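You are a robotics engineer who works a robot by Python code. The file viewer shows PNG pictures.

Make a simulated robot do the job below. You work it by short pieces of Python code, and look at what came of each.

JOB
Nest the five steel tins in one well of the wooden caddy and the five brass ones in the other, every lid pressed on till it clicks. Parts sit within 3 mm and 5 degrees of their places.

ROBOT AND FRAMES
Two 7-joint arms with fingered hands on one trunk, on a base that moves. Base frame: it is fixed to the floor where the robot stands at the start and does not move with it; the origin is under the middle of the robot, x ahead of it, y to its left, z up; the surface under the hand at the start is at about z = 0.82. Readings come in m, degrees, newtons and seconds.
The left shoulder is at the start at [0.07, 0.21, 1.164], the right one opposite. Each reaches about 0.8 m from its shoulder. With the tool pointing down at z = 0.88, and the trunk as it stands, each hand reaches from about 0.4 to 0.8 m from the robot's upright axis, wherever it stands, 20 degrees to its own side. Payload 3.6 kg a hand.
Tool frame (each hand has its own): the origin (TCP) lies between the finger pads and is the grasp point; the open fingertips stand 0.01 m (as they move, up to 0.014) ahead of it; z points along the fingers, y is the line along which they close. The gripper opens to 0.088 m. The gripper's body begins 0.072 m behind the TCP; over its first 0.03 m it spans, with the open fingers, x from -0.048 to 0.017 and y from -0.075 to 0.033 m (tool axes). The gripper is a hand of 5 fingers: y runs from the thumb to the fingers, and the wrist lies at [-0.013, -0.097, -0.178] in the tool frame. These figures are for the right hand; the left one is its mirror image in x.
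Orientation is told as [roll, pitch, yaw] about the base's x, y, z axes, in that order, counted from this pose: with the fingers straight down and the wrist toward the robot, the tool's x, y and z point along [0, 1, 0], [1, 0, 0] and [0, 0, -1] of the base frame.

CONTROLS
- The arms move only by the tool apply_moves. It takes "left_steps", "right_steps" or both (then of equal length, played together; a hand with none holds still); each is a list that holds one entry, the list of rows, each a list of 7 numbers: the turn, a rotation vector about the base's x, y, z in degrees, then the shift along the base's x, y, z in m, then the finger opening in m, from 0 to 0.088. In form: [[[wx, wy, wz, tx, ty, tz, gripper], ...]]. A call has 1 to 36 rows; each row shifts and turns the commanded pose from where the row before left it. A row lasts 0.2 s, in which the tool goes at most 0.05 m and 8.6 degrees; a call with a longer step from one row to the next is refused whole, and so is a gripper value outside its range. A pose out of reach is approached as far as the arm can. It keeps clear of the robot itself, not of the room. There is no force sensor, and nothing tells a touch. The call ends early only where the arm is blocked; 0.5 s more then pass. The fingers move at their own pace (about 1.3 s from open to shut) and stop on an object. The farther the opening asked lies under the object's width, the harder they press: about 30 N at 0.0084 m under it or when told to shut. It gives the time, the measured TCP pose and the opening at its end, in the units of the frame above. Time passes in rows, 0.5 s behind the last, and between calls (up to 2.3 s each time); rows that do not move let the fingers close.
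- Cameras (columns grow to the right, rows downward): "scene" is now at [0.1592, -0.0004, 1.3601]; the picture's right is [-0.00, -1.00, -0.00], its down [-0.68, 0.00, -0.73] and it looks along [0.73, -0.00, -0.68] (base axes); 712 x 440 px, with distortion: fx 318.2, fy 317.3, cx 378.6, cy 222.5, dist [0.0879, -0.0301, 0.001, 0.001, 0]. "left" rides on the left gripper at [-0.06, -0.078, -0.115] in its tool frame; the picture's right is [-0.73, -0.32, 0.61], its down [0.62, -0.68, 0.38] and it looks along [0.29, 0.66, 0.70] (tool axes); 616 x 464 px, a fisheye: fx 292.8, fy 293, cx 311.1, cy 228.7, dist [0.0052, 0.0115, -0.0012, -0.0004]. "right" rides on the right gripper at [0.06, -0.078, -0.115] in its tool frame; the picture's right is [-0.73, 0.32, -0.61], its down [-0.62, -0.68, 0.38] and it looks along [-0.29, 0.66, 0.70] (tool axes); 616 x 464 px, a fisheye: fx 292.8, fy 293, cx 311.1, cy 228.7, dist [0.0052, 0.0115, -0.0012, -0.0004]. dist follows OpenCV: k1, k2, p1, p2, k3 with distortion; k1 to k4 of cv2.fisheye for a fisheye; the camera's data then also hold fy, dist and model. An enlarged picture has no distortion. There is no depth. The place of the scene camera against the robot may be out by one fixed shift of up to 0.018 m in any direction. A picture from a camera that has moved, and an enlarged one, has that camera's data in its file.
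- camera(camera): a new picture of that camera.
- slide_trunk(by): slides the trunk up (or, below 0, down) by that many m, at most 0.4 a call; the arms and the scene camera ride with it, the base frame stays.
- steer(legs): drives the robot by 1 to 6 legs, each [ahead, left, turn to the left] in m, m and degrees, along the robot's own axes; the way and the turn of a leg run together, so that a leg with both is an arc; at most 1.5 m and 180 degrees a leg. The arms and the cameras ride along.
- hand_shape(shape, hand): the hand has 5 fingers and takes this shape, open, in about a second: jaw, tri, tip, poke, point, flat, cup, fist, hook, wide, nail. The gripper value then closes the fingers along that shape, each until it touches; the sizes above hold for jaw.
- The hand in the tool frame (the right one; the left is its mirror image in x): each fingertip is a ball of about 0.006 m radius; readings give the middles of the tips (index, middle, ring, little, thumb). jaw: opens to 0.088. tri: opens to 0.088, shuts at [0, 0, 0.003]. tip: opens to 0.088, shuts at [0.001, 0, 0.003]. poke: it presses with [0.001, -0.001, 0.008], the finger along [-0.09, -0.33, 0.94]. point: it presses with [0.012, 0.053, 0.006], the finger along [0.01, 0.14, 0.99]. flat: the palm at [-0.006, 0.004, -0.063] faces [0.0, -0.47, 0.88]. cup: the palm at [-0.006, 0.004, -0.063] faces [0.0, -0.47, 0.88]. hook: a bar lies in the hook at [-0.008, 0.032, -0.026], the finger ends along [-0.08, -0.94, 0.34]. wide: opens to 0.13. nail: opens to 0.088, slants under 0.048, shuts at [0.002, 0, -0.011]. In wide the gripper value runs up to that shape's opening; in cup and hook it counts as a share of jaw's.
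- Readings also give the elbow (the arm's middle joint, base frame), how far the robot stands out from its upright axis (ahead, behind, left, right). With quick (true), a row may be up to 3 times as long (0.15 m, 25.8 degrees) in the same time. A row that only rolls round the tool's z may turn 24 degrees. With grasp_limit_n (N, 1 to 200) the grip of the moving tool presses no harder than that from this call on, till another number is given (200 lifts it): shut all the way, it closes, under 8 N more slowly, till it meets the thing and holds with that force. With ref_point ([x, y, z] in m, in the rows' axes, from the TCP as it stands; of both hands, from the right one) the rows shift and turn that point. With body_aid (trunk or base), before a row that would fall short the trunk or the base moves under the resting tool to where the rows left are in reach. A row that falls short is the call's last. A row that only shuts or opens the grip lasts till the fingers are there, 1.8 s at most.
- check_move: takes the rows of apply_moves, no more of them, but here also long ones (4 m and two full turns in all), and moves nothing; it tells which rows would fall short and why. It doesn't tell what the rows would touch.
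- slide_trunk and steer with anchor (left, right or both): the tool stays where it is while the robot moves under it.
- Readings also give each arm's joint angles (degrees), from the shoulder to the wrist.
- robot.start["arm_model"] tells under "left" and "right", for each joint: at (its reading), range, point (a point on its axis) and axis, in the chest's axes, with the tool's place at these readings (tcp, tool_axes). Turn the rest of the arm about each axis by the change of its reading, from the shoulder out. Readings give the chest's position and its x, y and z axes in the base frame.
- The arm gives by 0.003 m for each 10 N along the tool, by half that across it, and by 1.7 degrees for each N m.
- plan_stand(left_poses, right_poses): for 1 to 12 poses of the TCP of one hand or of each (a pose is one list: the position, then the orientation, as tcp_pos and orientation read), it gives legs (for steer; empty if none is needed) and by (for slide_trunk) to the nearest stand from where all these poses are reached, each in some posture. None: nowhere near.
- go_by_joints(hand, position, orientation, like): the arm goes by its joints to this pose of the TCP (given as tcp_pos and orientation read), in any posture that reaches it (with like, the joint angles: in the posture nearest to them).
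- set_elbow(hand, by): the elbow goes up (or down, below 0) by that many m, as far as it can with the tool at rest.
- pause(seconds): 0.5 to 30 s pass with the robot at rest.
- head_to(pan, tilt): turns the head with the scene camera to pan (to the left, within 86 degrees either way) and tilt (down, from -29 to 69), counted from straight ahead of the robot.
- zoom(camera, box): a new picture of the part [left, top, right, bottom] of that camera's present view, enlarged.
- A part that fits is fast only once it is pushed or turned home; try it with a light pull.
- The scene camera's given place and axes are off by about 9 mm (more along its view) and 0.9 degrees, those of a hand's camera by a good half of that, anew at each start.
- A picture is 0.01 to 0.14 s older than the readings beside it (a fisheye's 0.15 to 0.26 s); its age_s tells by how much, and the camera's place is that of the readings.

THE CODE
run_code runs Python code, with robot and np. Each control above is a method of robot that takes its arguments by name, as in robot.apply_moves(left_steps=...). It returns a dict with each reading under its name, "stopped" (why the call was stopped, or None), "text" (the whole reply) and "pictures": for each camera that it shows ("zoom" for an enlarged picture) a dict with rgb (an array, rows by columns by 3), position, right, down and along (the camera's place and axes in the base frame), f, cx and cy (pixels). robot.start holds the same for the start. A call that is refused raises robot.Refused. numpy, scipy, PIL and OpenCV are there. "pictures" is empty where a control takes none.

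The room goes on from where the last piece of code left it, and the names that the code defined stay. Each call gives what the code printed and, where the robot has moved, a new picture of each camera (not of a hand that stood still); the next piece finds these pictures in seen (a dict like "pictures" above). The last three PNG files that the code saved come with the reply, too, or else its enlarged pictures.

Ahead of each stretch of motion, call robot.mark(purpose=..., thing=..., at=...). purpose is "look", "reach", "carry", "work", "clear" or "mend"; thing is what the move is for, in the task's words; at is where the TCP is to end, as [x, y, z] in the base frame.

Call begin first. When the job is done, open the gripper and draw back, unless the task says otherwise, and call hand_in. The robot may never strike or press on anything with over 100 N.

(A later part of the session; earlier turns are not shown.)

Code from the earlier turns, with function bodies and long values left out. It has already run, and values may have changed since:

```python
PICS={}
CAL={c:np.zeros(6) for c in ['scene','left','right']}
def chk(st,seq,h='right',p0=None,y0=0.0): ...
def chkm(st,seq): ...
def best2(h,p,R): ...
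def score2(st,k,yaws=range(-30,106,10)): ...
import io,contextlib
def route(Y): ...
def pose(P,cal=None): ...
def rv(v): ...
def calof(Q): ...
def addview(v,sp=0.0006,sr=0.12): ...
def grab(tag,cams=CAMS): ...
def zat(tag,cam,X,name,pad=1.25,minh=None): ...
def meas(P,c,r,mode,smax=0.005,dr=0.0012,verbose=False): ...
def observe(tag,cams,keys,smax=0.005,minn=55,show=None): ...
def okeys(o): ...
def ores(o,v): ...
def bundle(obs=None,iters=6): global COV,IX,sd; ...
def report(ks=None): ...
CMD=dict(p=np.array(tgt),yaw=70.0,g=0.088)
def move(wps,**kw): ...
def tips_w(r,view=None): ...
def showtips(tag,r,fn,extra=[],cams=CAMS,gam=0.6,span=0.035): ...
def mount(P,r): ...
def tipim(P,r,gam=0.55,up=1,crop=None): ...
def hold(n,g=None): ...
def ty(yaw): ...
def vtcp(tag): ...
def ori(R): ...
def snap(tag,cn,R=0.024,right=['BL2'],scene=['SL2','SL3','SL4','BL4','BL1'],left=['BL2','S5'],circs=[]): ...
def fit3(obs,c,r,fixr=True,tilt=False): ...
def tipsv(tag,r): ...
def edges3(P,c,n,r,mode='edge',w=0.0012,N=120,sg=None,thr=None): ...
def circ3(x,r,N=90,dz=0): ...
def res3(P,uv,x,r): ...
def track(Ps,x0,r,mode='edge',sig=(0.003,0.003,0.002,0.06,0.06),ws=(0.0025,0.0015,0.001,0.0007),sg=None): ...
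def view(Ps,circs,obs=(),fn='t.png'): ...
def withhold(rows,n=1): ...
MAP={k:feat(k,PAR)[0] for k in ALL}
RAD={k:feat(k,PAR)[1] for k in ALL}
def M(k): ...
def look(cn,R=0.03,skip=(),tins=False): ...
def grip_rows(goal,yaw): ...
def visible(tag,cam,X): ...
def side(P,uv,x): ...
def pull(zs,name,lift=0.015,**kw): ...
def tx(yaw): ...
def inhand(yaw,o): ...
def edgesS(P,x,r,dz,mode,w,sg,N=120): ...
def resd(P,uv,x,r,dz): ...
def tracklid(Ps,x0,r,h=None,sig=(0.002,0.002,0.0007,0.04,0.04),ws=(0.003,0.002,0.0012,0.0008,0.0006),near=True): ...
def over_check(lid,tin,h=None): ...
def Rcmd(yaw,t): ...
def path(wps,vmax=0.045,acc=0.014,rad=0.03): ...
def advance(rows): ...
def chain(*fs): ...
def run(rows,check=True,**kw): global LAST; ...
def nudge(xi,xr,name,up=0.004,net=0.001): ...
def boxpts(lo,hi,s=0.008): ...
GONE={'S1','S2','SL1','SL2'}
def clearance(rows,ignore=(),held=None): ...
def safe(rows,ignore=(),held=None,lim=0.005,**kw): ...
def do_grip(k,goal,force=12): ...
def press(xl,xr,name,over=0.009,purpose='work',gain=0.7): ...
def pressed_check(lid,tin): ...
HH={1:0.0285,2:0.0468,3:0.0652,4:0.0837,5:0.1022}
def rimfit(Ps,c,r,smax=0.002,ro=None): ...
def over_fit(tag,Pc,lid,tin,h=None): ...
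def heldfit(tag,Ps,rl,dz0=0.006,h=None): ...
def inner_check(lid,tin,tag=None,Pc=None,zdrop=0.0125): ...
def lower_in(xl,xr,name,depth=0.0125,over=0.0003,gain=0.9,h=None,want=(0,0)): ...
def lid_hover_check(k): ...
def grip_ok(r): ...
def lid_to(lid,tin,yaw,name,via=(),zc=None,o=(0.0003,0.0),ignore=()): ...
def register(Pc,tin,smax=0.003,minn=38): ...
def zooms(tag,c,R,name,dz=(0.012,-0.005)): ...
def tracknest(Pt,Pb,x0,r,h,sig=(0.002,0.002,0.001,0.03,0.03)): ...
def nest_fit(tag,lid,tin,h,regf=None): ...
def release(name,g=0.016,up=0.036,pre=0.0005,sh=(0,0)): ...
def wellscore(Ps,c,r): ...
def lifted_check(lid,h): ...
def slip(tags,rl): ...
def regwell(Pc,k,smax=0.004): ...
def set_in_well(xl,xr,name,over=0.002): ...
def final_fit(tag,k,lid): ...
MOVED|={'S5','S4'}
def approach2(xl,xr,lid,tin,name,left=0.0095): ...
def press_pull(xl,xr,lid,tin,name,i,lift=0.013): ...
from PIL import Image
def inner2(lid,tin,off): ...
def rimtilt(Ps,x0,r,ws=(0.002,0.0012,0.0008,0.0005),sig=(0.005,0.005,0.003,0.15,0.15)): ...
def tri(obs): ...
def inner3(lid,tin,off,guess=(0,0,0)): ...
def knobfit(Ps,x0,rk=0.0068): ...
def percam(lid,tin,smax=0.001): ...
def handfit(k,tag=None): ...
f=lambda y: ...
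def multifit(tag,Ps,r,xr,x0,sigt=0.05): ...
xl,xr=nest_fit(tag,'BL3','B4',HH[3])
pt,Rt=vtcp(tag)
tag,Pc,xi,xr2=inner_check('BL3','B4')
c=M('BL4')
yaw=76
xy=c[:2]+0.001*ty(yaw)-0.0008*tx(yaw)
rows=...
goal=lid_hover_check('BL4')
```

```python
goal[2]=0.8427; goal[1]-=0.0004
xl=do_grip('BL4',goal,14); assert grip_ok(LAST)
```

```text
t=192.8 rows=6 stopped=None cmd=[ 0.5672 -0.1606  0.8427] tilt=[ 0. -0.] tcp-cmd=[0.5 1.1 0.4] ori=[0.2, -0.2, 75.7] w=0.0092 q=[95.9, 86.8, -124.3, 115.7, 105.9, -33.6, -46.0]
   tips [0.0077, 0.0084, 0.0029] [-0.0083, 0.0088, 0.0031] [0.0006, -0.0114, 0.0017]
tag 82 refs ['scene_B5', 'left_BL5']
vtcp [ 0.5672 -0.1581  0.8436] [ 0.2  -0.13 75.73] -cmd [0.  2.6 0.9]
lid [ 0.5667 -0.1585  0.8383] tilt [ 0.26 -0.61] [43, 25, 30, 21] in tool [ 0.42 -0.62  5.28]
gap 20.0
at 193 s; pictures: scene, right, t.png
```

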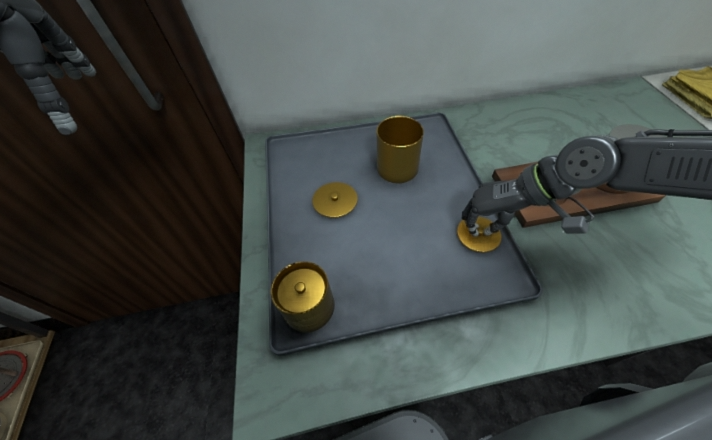

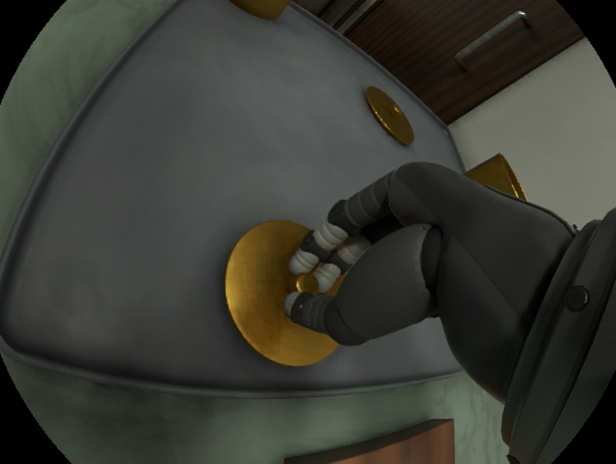

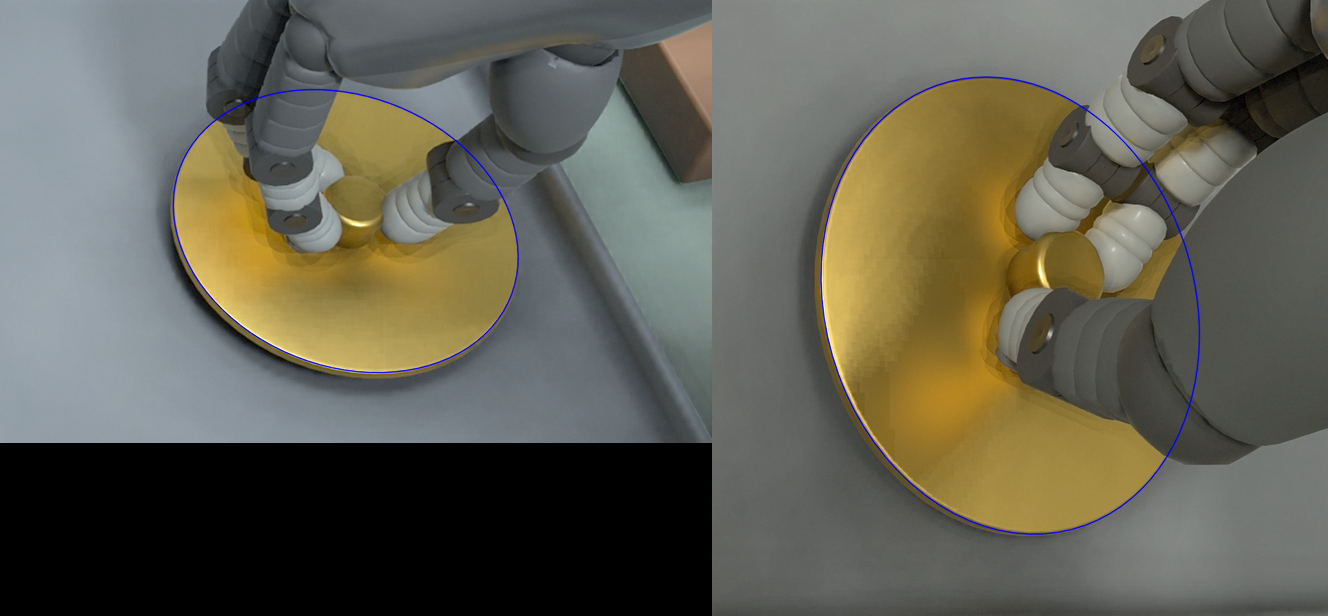

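```python
p=CMD['p']
tag,Pc,xl,xr=lid_to('BL4','B4',80,'brass lid 4 onto brass tin 4',via=[(p[0]-0.003,p[1]+0.006,0.885,76,0.0,0.025),(0.49,0.02,0.946,78,0.0)],zc=0.945,o=(0.0,-0.0002))
```

```text
clear mm [('B4', 11), ('B5', 123), ('BL5', 145), ('S5', 171)]
t=196.7 rows=15 stopped=None cmd=[0.4366 0.1451 0.9337] tilt=[ 0. -0.] tcp-cmd=[-0.4  0.1  1.1] ori=[-0.2, 0.1, 79.8] w=0.0072 q=[94.8, 34.8, -105.4, 133.6, 56.0, -50.7, 49.5]
   tips [0.0081, 0.0081, 0.0033] [-0.0071, 0.0085, 0.003] [-0.0007, -0.0104, 0.0015]
tag 83 refs ['left_BL5']
vtcp [0.4375 0.1449 0.9345] [-0.12 -0.01 79.86] -cmd [ 0.9 -0.2  0.8]
   scene rim vs map [-0.  -0.7  0. ] [28, 27]
   right rim vs map [ 1.  -1.4  0. ] [38, 12]
   vtcp-cmd [-0.1  0.5  0.8]
lid [0.4345 0.1454 0.9293] tilt [2.98 0.74] [26, 23, 23, 18] in tool [ 1.91 -0.54  5.25]
lid-rim [-2.04  1.14 16.53]
at 197 s; pictures: scene, right, t.png
```

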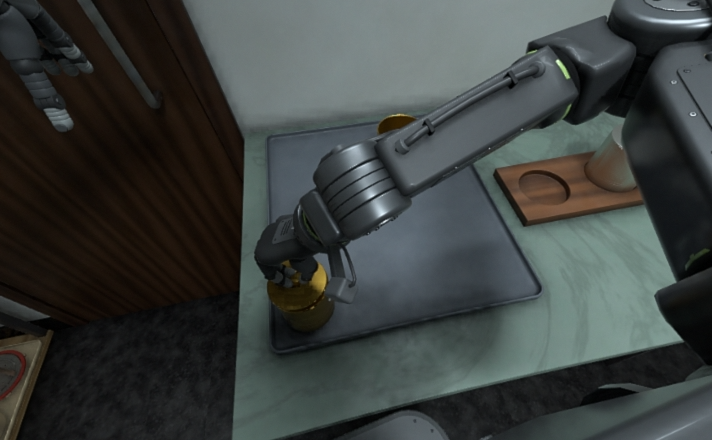

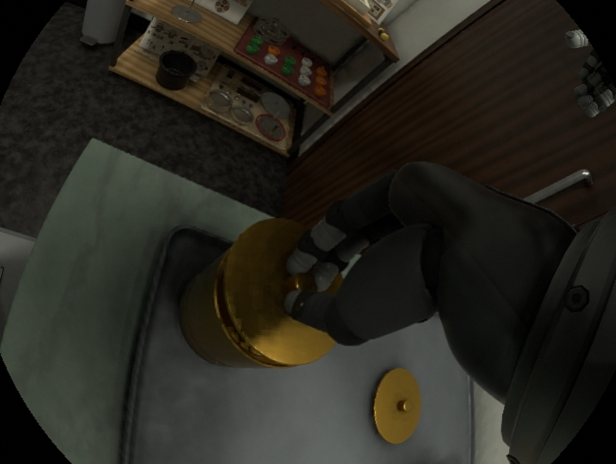

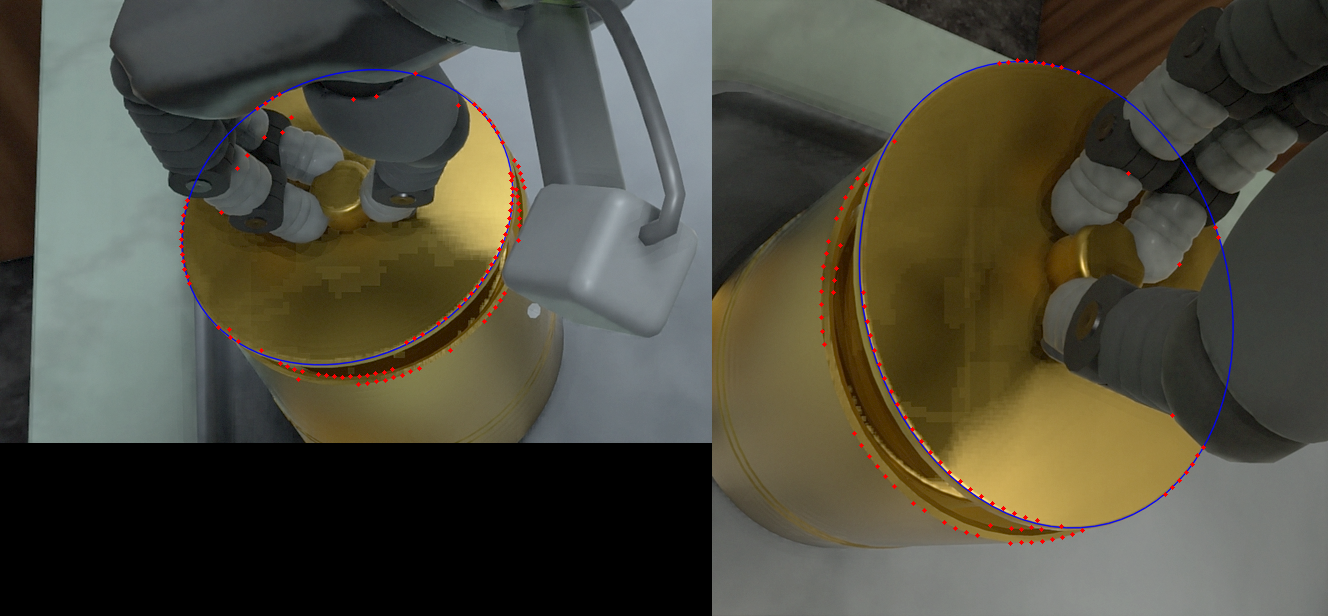

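```python
def rimcands(P,c,r,smax=0.003):
    out=[]
    for dx in np.arange(-smax,smax+1e-9,0.001):
        for dy in np.arange(-smax,smax+1e-9,0.001):
            try:
                with contextlib.redirect_stdout(io.StringIO()): x,o=rimfit([P],c+[dx,dy,0],r,0.0004)
            except ValueError: continue
            n=[len(a[1]) for a in o]
            if len(n)==2: out.append((min(n)+0.5*max(n),x,o))
    out.sort(key=lambda a:-a[0]); keep=[]
    for a in out:
        if all(np.linalg.norm(a[1][:2]-b[1][:2])>0.0005 for b in keep): keep.append(a)
    for s,x,o in keep[:3]: print('   ',P['view'],((x[:3]-c)*1000).round(1),[len(a[1]) for a in o])
    return keep[0][1:]
c=M('B4'); tag,Pc=look(c+[0,0,0.004],R=RAD['B4']+0.005)
fits={cam:rimcands(Pc[cam],c,RAD['B4']) for cam in ('scene','right')}
for cam in fits: view([Pc[cam]],[(circ3(fits[cam][0],RAD['B4']+0.0007),(0,255,255))],[],f'p_{cam}.png')
view([Pc['scene'],Pc['right']],[],[],'t2.png')
```

```text
tag 84 refs ['left_BL5']
vtcp [0.4375 0.1449 0.9345] [-0.12 -0.01 79.86] -cmd [ 0.9 -0.2  0.8]
    84_scene [-0.   0.6 -0. ] [26, 30]
    84_scene [ 0.  -1.4  0. ] [22, 37]
    84_scene [-0.5 -1.1  0. ] [24, 28]
    84_right [ 1.9 -0.3 -0.1] [43, 16]
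    84_right [ 0.2  0.1 -0. ] [22, 27]
    84_right [ 0.9 -1.4  0. ] [38, 16]
at 197 s; pictures: p_scene.png, p_right.png, t2.png
```

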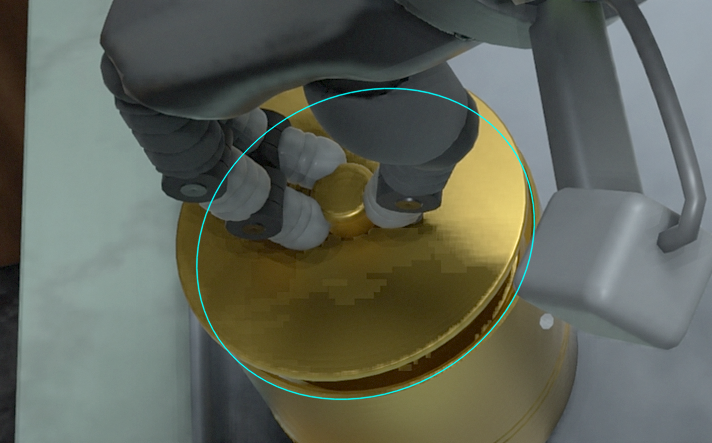

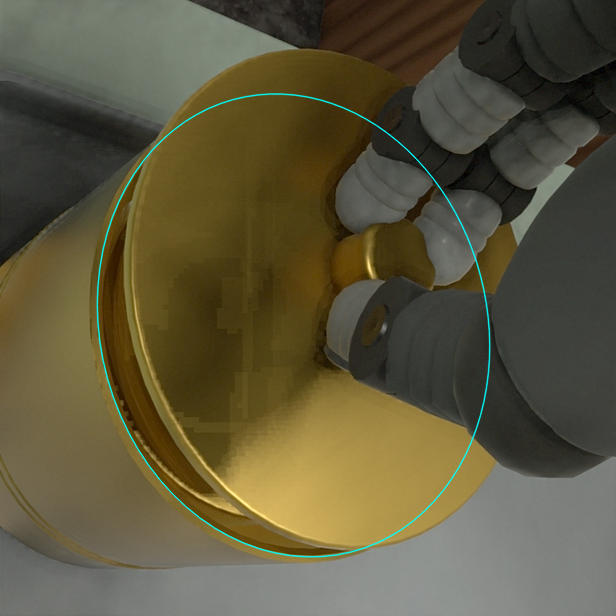

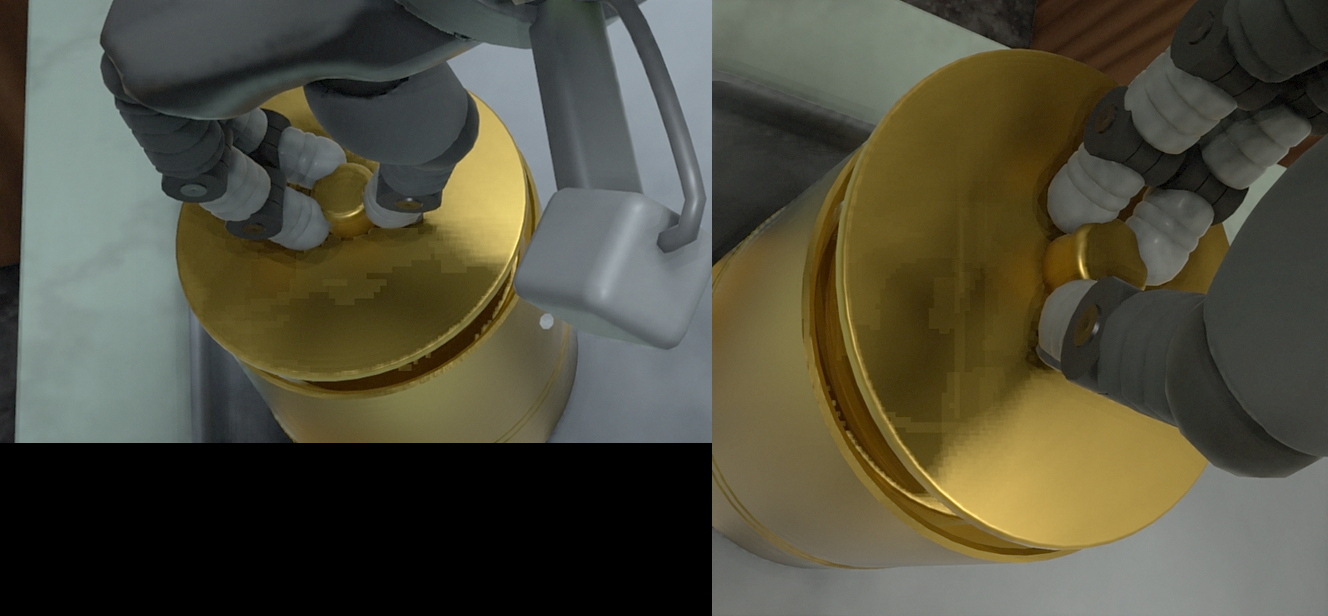

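```python
def rimreg(Pc,tin,init,smax=0.0004):
    c=M(tin); ref=np.r_[c,0,0]; ob=[]
    for cam,d in init.items():
        with contextlib.redirect_stdout(io.StringIO()): x,o=rimfit([Pc[cam]],c+np.r_[d,0],RAD[tin],smax)
        print(cam,((x[:3]-c)*1000).round(2),[len(a[1]) for a in o]); v=Pc[cam]['view']; CAL[v]=CAL[v].copy(); CAL[v][3:]+=ref[:3]-x[:3]; ob+=o
    return ref,ob
xr,orr=rimreg(Pc,'B4',{'scene':(0.0,-0.0002),'right':(0.0002,0.0001)},0.0)
pt,Rt=vtcp(tag); Ps=[Pc['scene'],Pc['right']]
xl=multifit(tag,Ps,RAD['BL4'],xr,np.r_[pt+Rt@[0.001,-0.0005,0.0055],0,0])
view(Ps,[(circ3(xr,RAD['B4']+0.0007),(0,255,255))],[],'t2.png')
```

```text
scene [-0.08  0.26  0.01] [30, 30]
right [0.25 0.06 0.  ] [22, 25]
84 lid-rim [-1.35  0.5  15.67] tilt [-0.7 -0.3] tool [2.1 0.2 6.1] [30, 20, 17, 17]
83 lid-rim [-1.37  0.5  15.7 ] tilt [-0.7 -0.2] tool [2.1 0.2 6.1] [29, 20, 16, 18]
83 lid-rim [-1.37  0.49 15.67] tilt [-0.6 -0.3] tool [2.1 0.2 6.1] [30, 20, 16, 17]
82 lid-rim [-1.29  0.54 15.53] tilt [-0.7 -0.5] tool [2.  0.3 6.3] [28, 20, 17, 17]
at 197 s; pictures: t.png, t2.png
```

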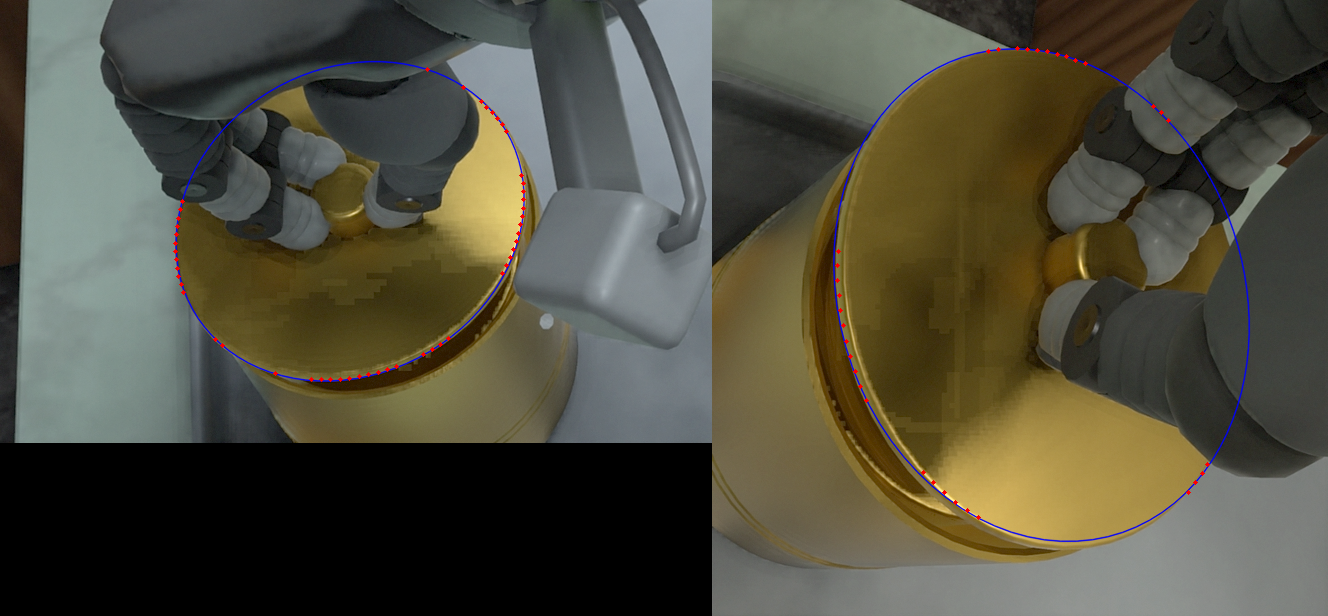

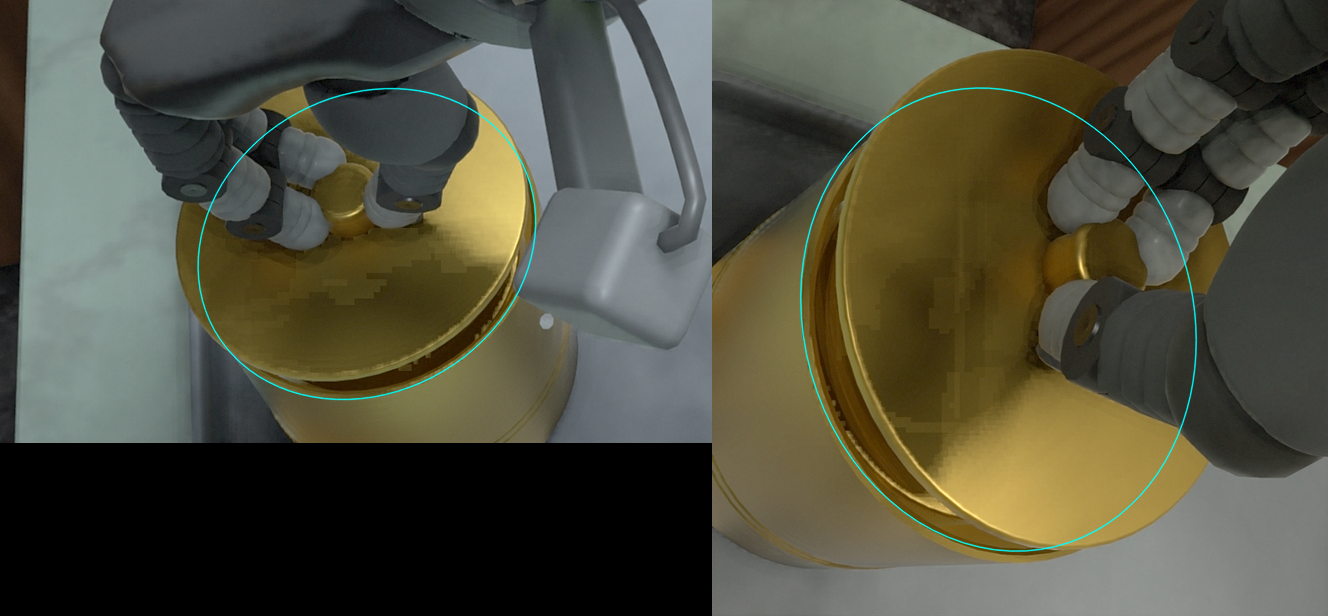

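```python
c=M('B4'); tag,Pc=look(c+[0,0,0.004],R=RAD['B4']+0.005)
xr,orr=rimreg(Pc,'B4',{'scene':(0.0,-0.0007),'right':(0.0009,-0.0014)},0.0)
pt,Rt=vtcp(tag); Ps=[Pc['scene'],Pc['right']]
xl,ol=tracklid(Ps,np.r_[xr[:3]+[-0.002,0.0011,0.0165],0.05,0.012],RAD['BL4'],ws=(0.001,0.0008,0.0006,0.0005))
print(((xl-xr)[:3]*1000).round(2),np.degrees(xl[3:]).round(2),[len(a[1]) for a in ol])
for cam in ('scene','right'):
    view([Pc[cam]],[(circ3(xr,RAD['B4']+0.0007),(0,255,255)),(circ3(xl,RAD['BL4']),(0,0,255))],[],f'p_{cam}.png')
    im=Image.open(f'p_{cam}.png'); im.resize((int(im.width*1.6),int(im.height*1.6)),Image.LANCZOS).save(f'p_{cam}.png')
```

```text
tag 85 refs ['left_BL5']
vtcp [0.4375 0.1449 0.9345] [-0.12 -0.01 79.86] -cmd [ 0.9 -0.2  0.8]
scene [-0.06 -0.72  0.03] [32, 23]
right [ 0.96 -1.37  0.02] [37, 15]
[-2.74  0.81 17.1 ] [3.47 2.06] [30, 16, 25, 15]
at 197 s; pictures: p_scene.png, p_right.png
```

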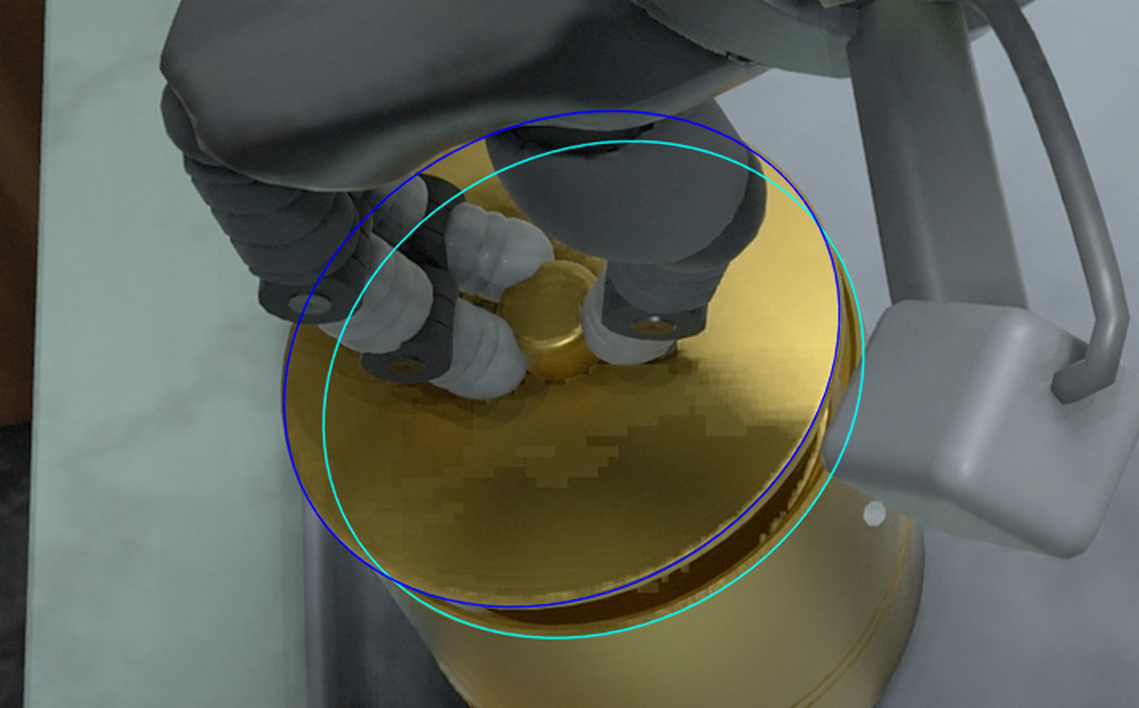

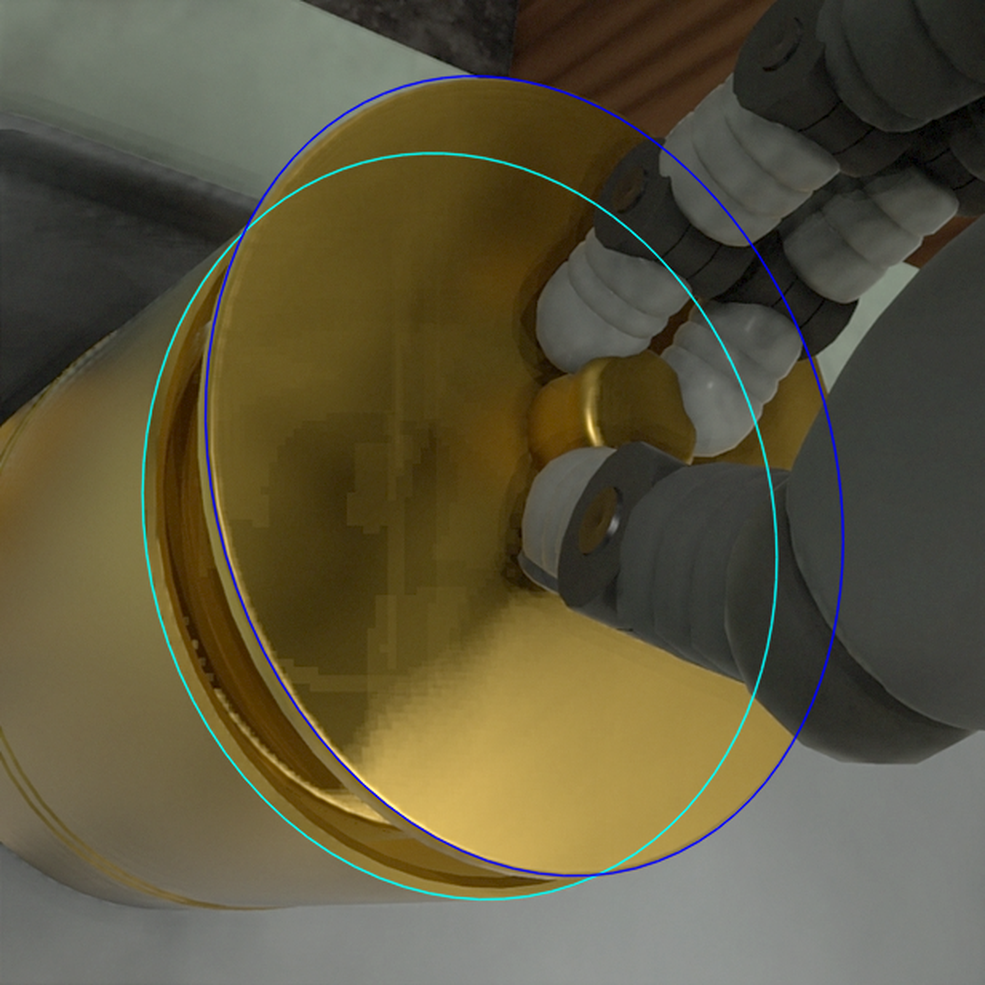

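```python
xl=np.r_[xr[:3]+[-0.0023,0.001,0.0166],np.radians([3.2,1.2])*1.15]
tag,xl=press_pull(xl,xr,'BL4','B4','brass lid 4 on brass tin 4',4)
```

```text
t=198.4 rows=7 stopped=None cmd=[0.4386 0.144  0.9101] tilt=[ 1.  -2.6] tcp-cmd=[-2.5 -0.4  9. ] ori=[-2.5, -1.4, 80.1] w=0.0087 q=[91.7, 34.6, -107.4, 133.8, 47.7, -51.0, 51.7]
   tips [0.0072, 0.0076, 0.0033] [-0.0076, 0.0086, 0.0029] [-0.0012, -0.0113, 0.002]
seat z 0.9191400223478107
tag 86 refs ['scene_B5', 'left_BL5']
vtcp [0.4378 0.1444 0.919 ] [-2.51 -1.32 80.14] -cmd [-0.8  0.3  8.8]
lid [0.437  0.1446 0.9132] tilt [-0.17 -0.21] [16, 5, 23, 22] in tool [ 1.13 -0.02  5.71]
lid-rim [ 0.41 -0.31  0.49]
not seated?
at 198 s; pictures: scene, right, t0.png
```

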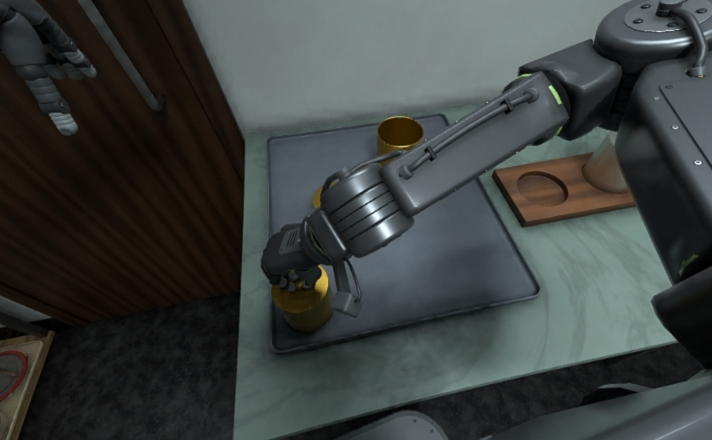

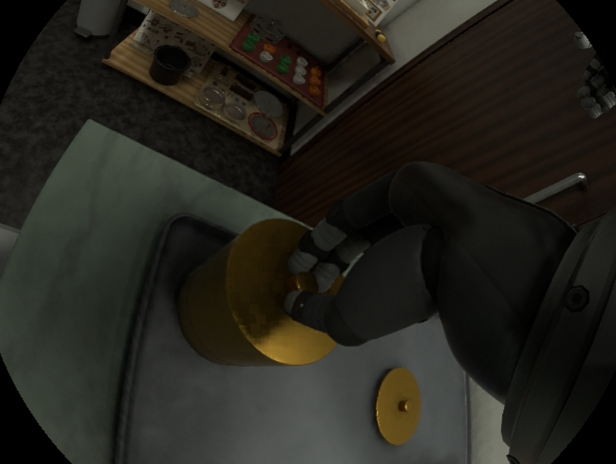

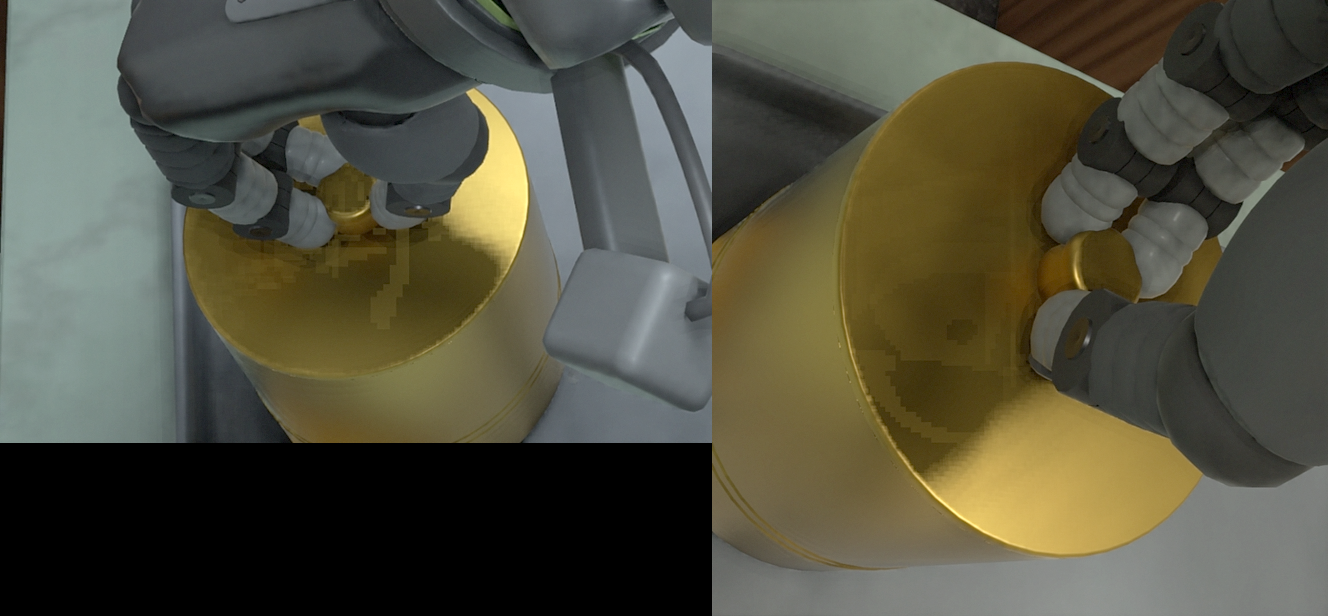

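```python
pull(0.9191,'brass lid 4 on brass tin 4',0.013); tag,Pc,xl=lifted_check('BL4',HH[4])
```

```text
t=199.7 rows=4 stopped=None cmd=[0.4386 0.144  0.9321] tilt=[ 1.  -2.6] tcp-cmd=[1.1 0.5 1.2] ori=[-2.4, -1.1, 79.9] w=0.0075 q=[93.7, 34.9, -106.0, 134.6, 51.0, -51.7, 51.1]
   tips [0.0078, 0.0078, 0.0039] [-0.0069, 0.009, 0.0032] [0.0001, -0.0105, 0.0016]
tag 87 refs ['left_BL5']
vtcp [0.439  0.1438 0.934 ] [-2.4  -1.22 80.03] -cmd [ 0.4 -0.3  1.9]
lid [0.4381 0.1449 0.9271] tilt [0.12 1.05] [26, 15, 2, 11, 14, 42] in tool [1.37 0.83 6.86]
at 200 s; pictures: scene, right, t1.png, t2.png
```

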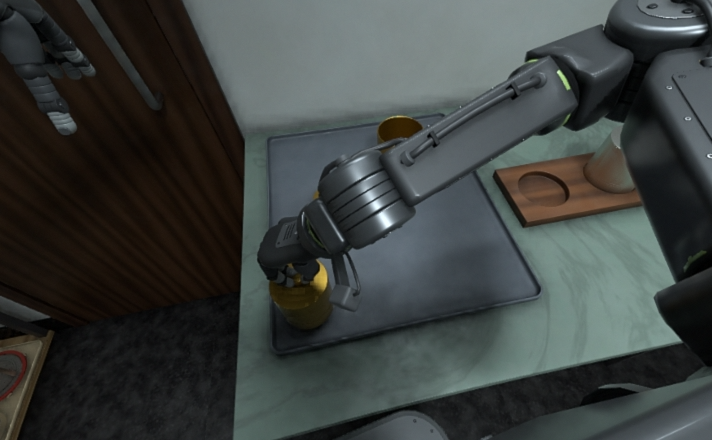

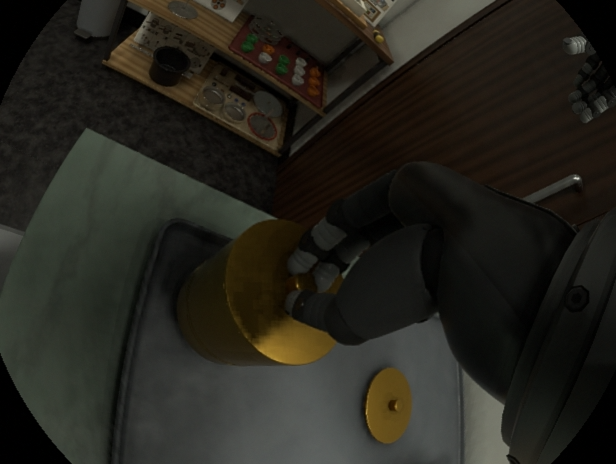

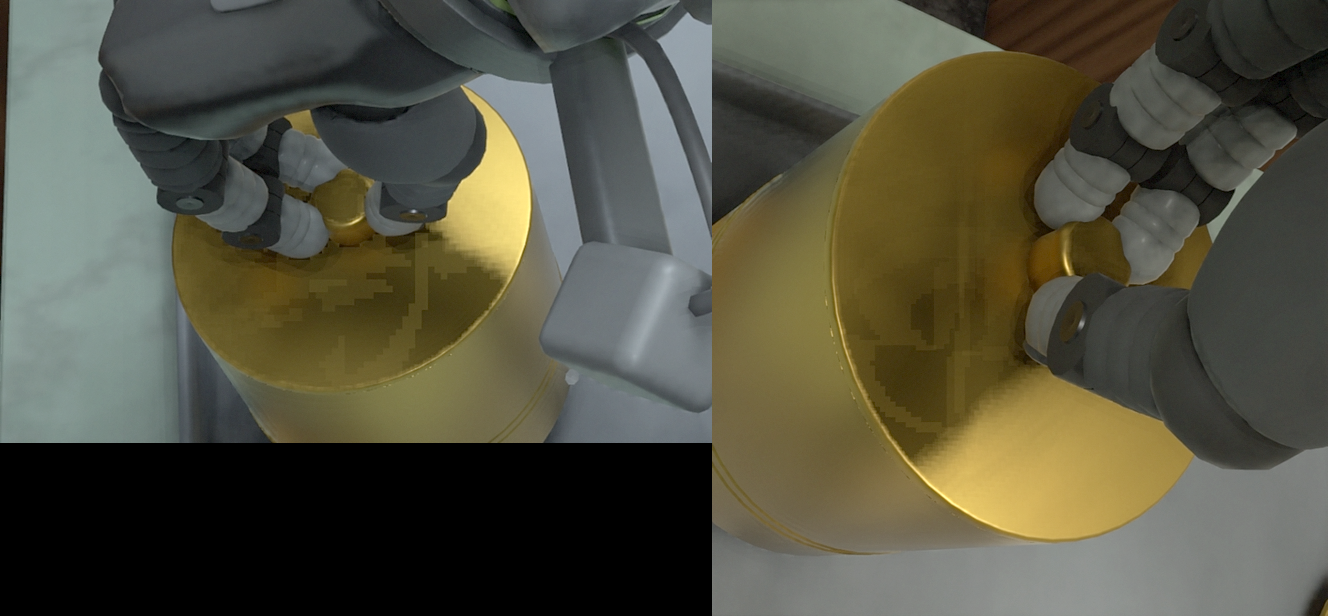

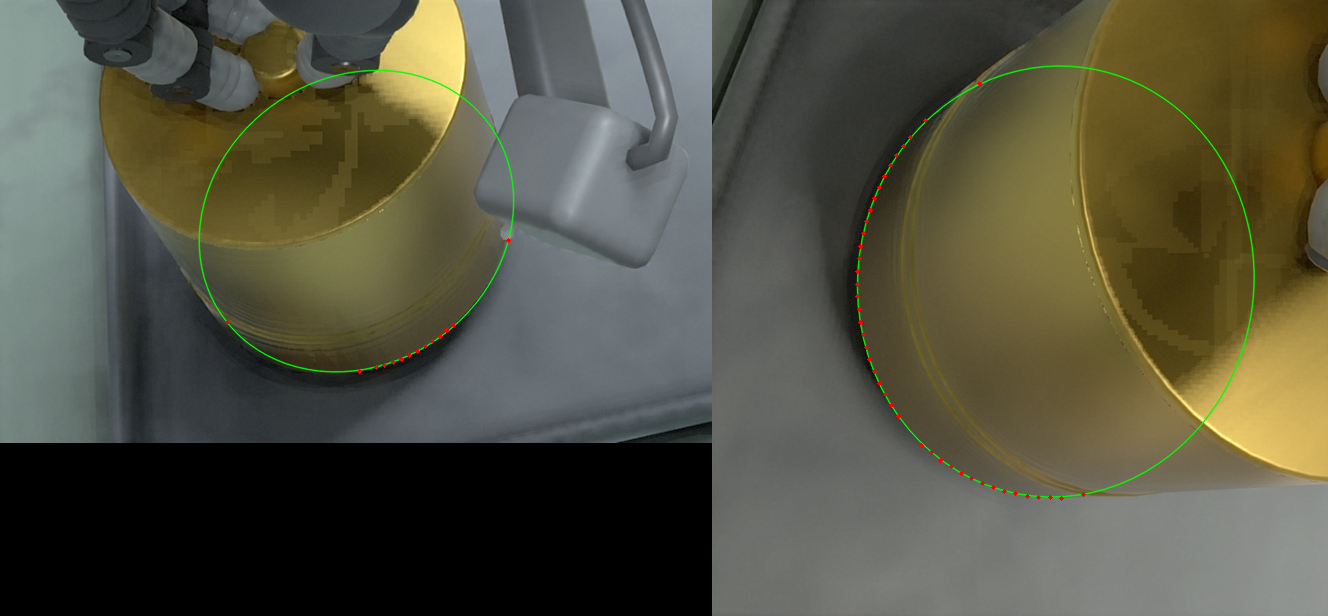

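```python
GONE.add('B4'); MAP['B5']=M('B5'); c=M('B5'); yaw=42
xy=c[:2]-inhand(yaw,(0.0012,0.0005)); zh=c[2]+0.012+HH[4]+0.0065; T=np.radians([0.0,-2.6])
rows=withhold(path([(0.47,0.128,0.975,76,0.0,0.025),(0.62,0.05,1.041,58,0.0),(xy[0],xy[1],zh+0.007,yaw,0.0,None,T),(xy[0],xy[1],zh,yaw,0.0,0.01)],vmax=0.036,acc=0.008,rad=[0.03,0.05,0.007]),2)
t=robot.check_move(right_steps=[rows+[[0,0,0,0.0,0,-0.037,0]]*3])['text']; print(t[:200]); assert 'every row' in t
robot.mark(purpose='carry',thing='closed brass tin 4 into brass tin 5',at=[float(xy[0]),float(xy[1]),float(c[2]-0.006)])
safe(rows,held=(RAD['BL4'],HH[4]))
tag,_=look(M('B5'),R=0.01); xl,xr=nest_fit(tag,'BL4','B5',HH[4])
```

```text
every row is in reach
right fingertips at the last pose, as now bent (base frame): [[0.75, -0.009, 0.92], [0.76, -0.019, 0.921], [0.758, -0.038, 0.979], [0.764, -0.046, 0.983], [0.741, -0.028, 0.921]]
clear mm [('B5', 13), ('BL5', 89), ('wall', 131), ('S5', 326)]
t=204.2 rows=17 stopped=None cmd=[ 0.75   -0.0206  1.0333] tilt=[ 0.  -2.6] tcp-cmd=[-0.4  1.5  1.2] ori=[-1.7, -2.0, 42.1] w=0.0068 q=[105.7, 54.3, -103.1, 93.6, 85.9, -52.0, 18.1]
   tips [0.0078, 0.0078, 0.0039] [-0.0079, 0.0084, 0.0027] [0.0001, -0.0105, 0.0016]
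tag 88 refs ['right_BL5', 'left_BL5']
vtcp [ 0.7495 -0.0195  1.0345] [-1.83 -2.02 41.96] -cmd [-0.5  1.1  1.3]
   scene rim vs map [-0.4  0.1  0.1] [44, 58]
   right rim vs map [-1.1  0.2  0. ] [24, 39]
   vtcp-cmd [0.3 1.  1.3]
lid [ 0.7506 -0.0196  1.0258] tilt [1.3  0.51] [22, 2, 21, 3, 37, 45] in tool [ 0.06 -0.04  8.71]
lid-rim [ 1.44 -0.34 94.77] bottom-rim [-0.45 -1.09 11.09]
at 205 s; pictures: scene, right, t1.png, t2.png
```

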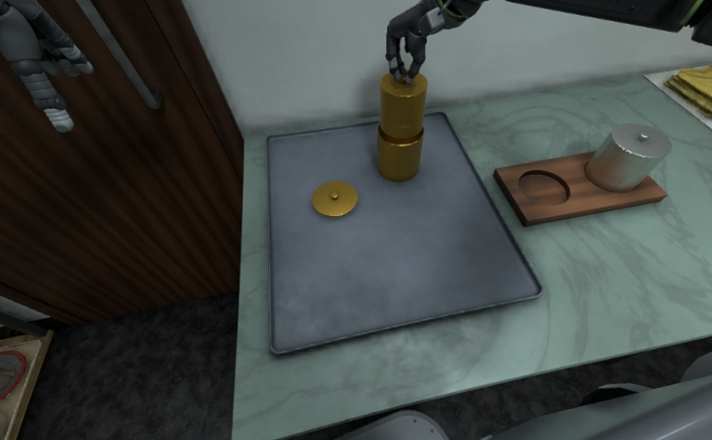

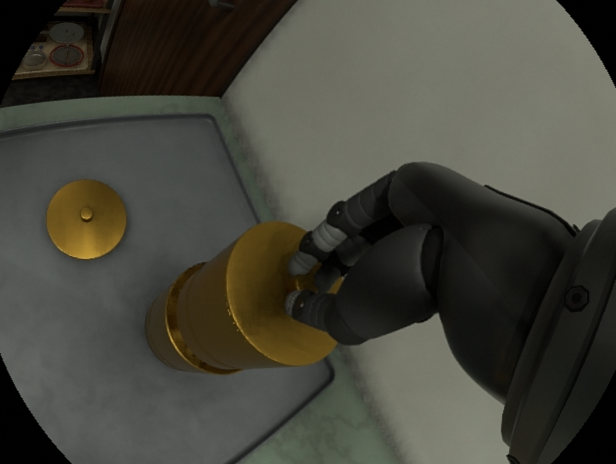

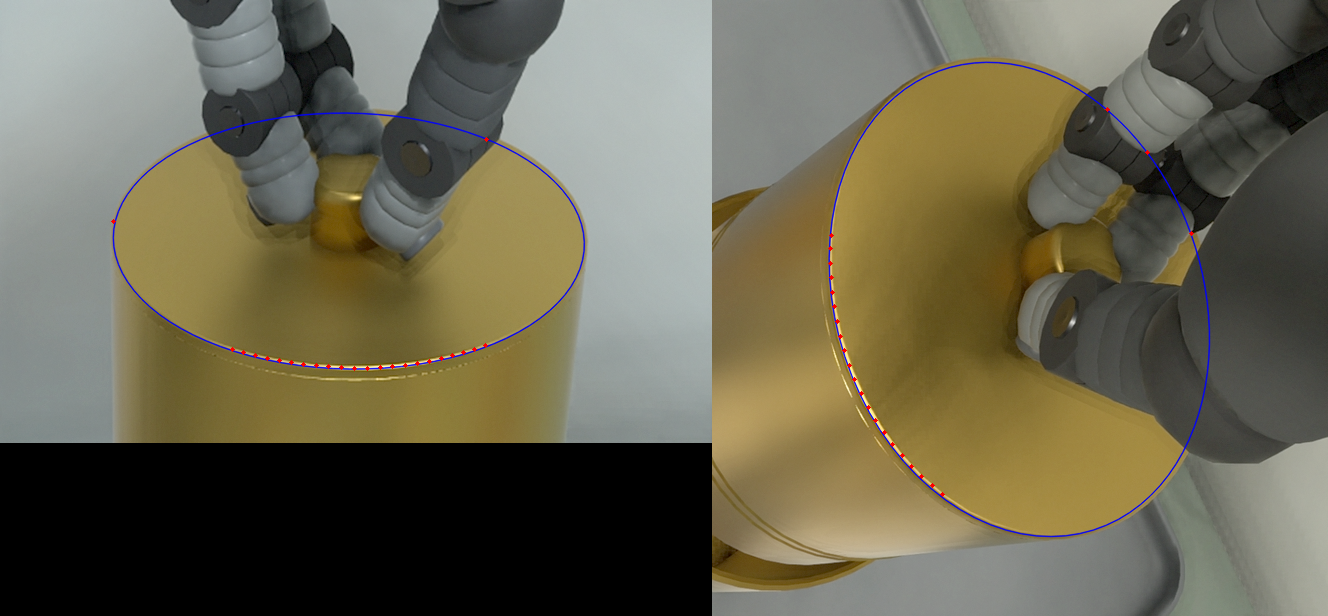

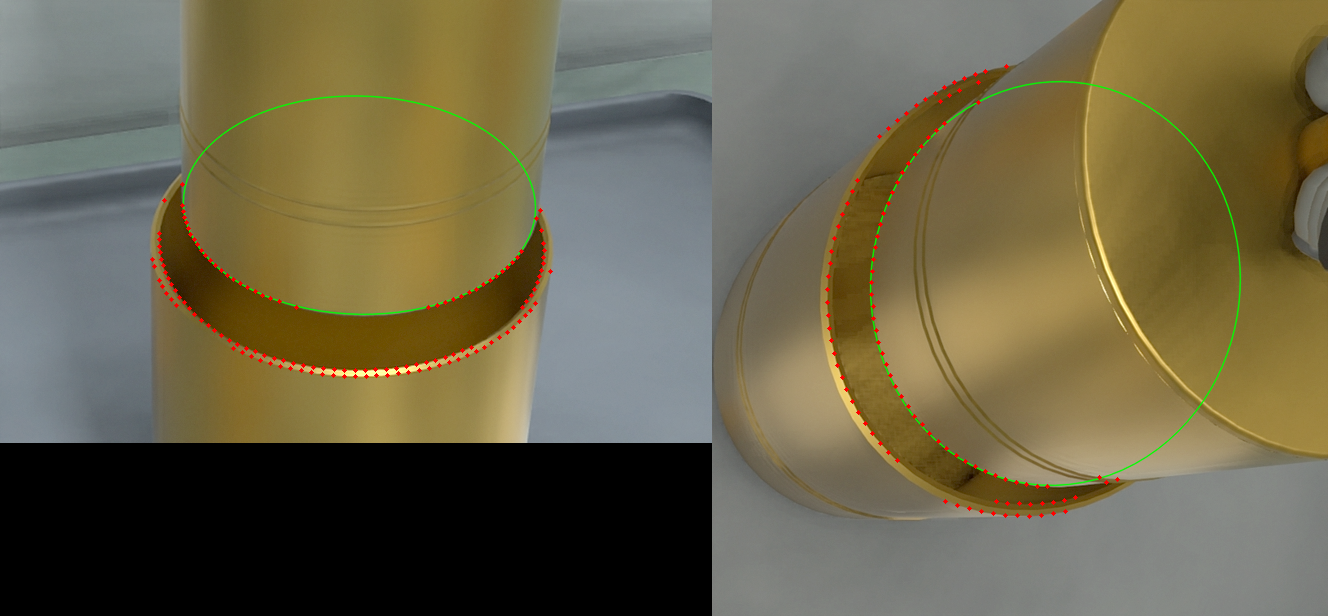

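```python
Pt={c:PICS[f'{tag}_{c}_t'] for c in ('scene','right')}; Pb={c:PICS[f'{tag}_{c}_b'] for c in ('scene','right')}
pt,Rt=vtcp(tag)
for dx in (-0.001,0.0,0.001):
    x,o=tracklid(list(Pt.values()),np.r_[pt+Rt@[0.001,0.0005,0.0066]+[dx,0,0],0.01,0.01],RAD['BL4'],sig=(0.002,0.002,0.0002,0.03,0.03),ws=(0.002,0.0012,0.0008,0.0006))
    print(((x-xr)[:3]*1000).round(2),np.degrees(x[3:]).round(2),[len(a[1]) for a in o],(Rt.T@(x[:3]-pt)*1000).round(2))
view(list(Pt.values()),[(circ3(x,RAD['BL4']),(0,0,255))],o,'t1.png'); view(list(Pb.values()),[(circ3(x,RAD['BL4'],dz=-HH[4]+0.0005),(0,255,0))],[],'t2.png')
```

```text
[ 1.23 -0.27 96.46] [-0.99  0.43] [22, 7, 20, 14] [ 0.19 -0.09  7.01]
[ 1.24 -0.28 96.45] [-0.97  0.45] [22, 7, 20, 14] [ 0.18 -0.09  7.02]
[ 1.24 -0.28 96.45] [-0.98  0.45] [22, 7, 20, 14] [ 0.18 -0.09  7.02]
at 205 s; pictures: t1.png, t2.png
```

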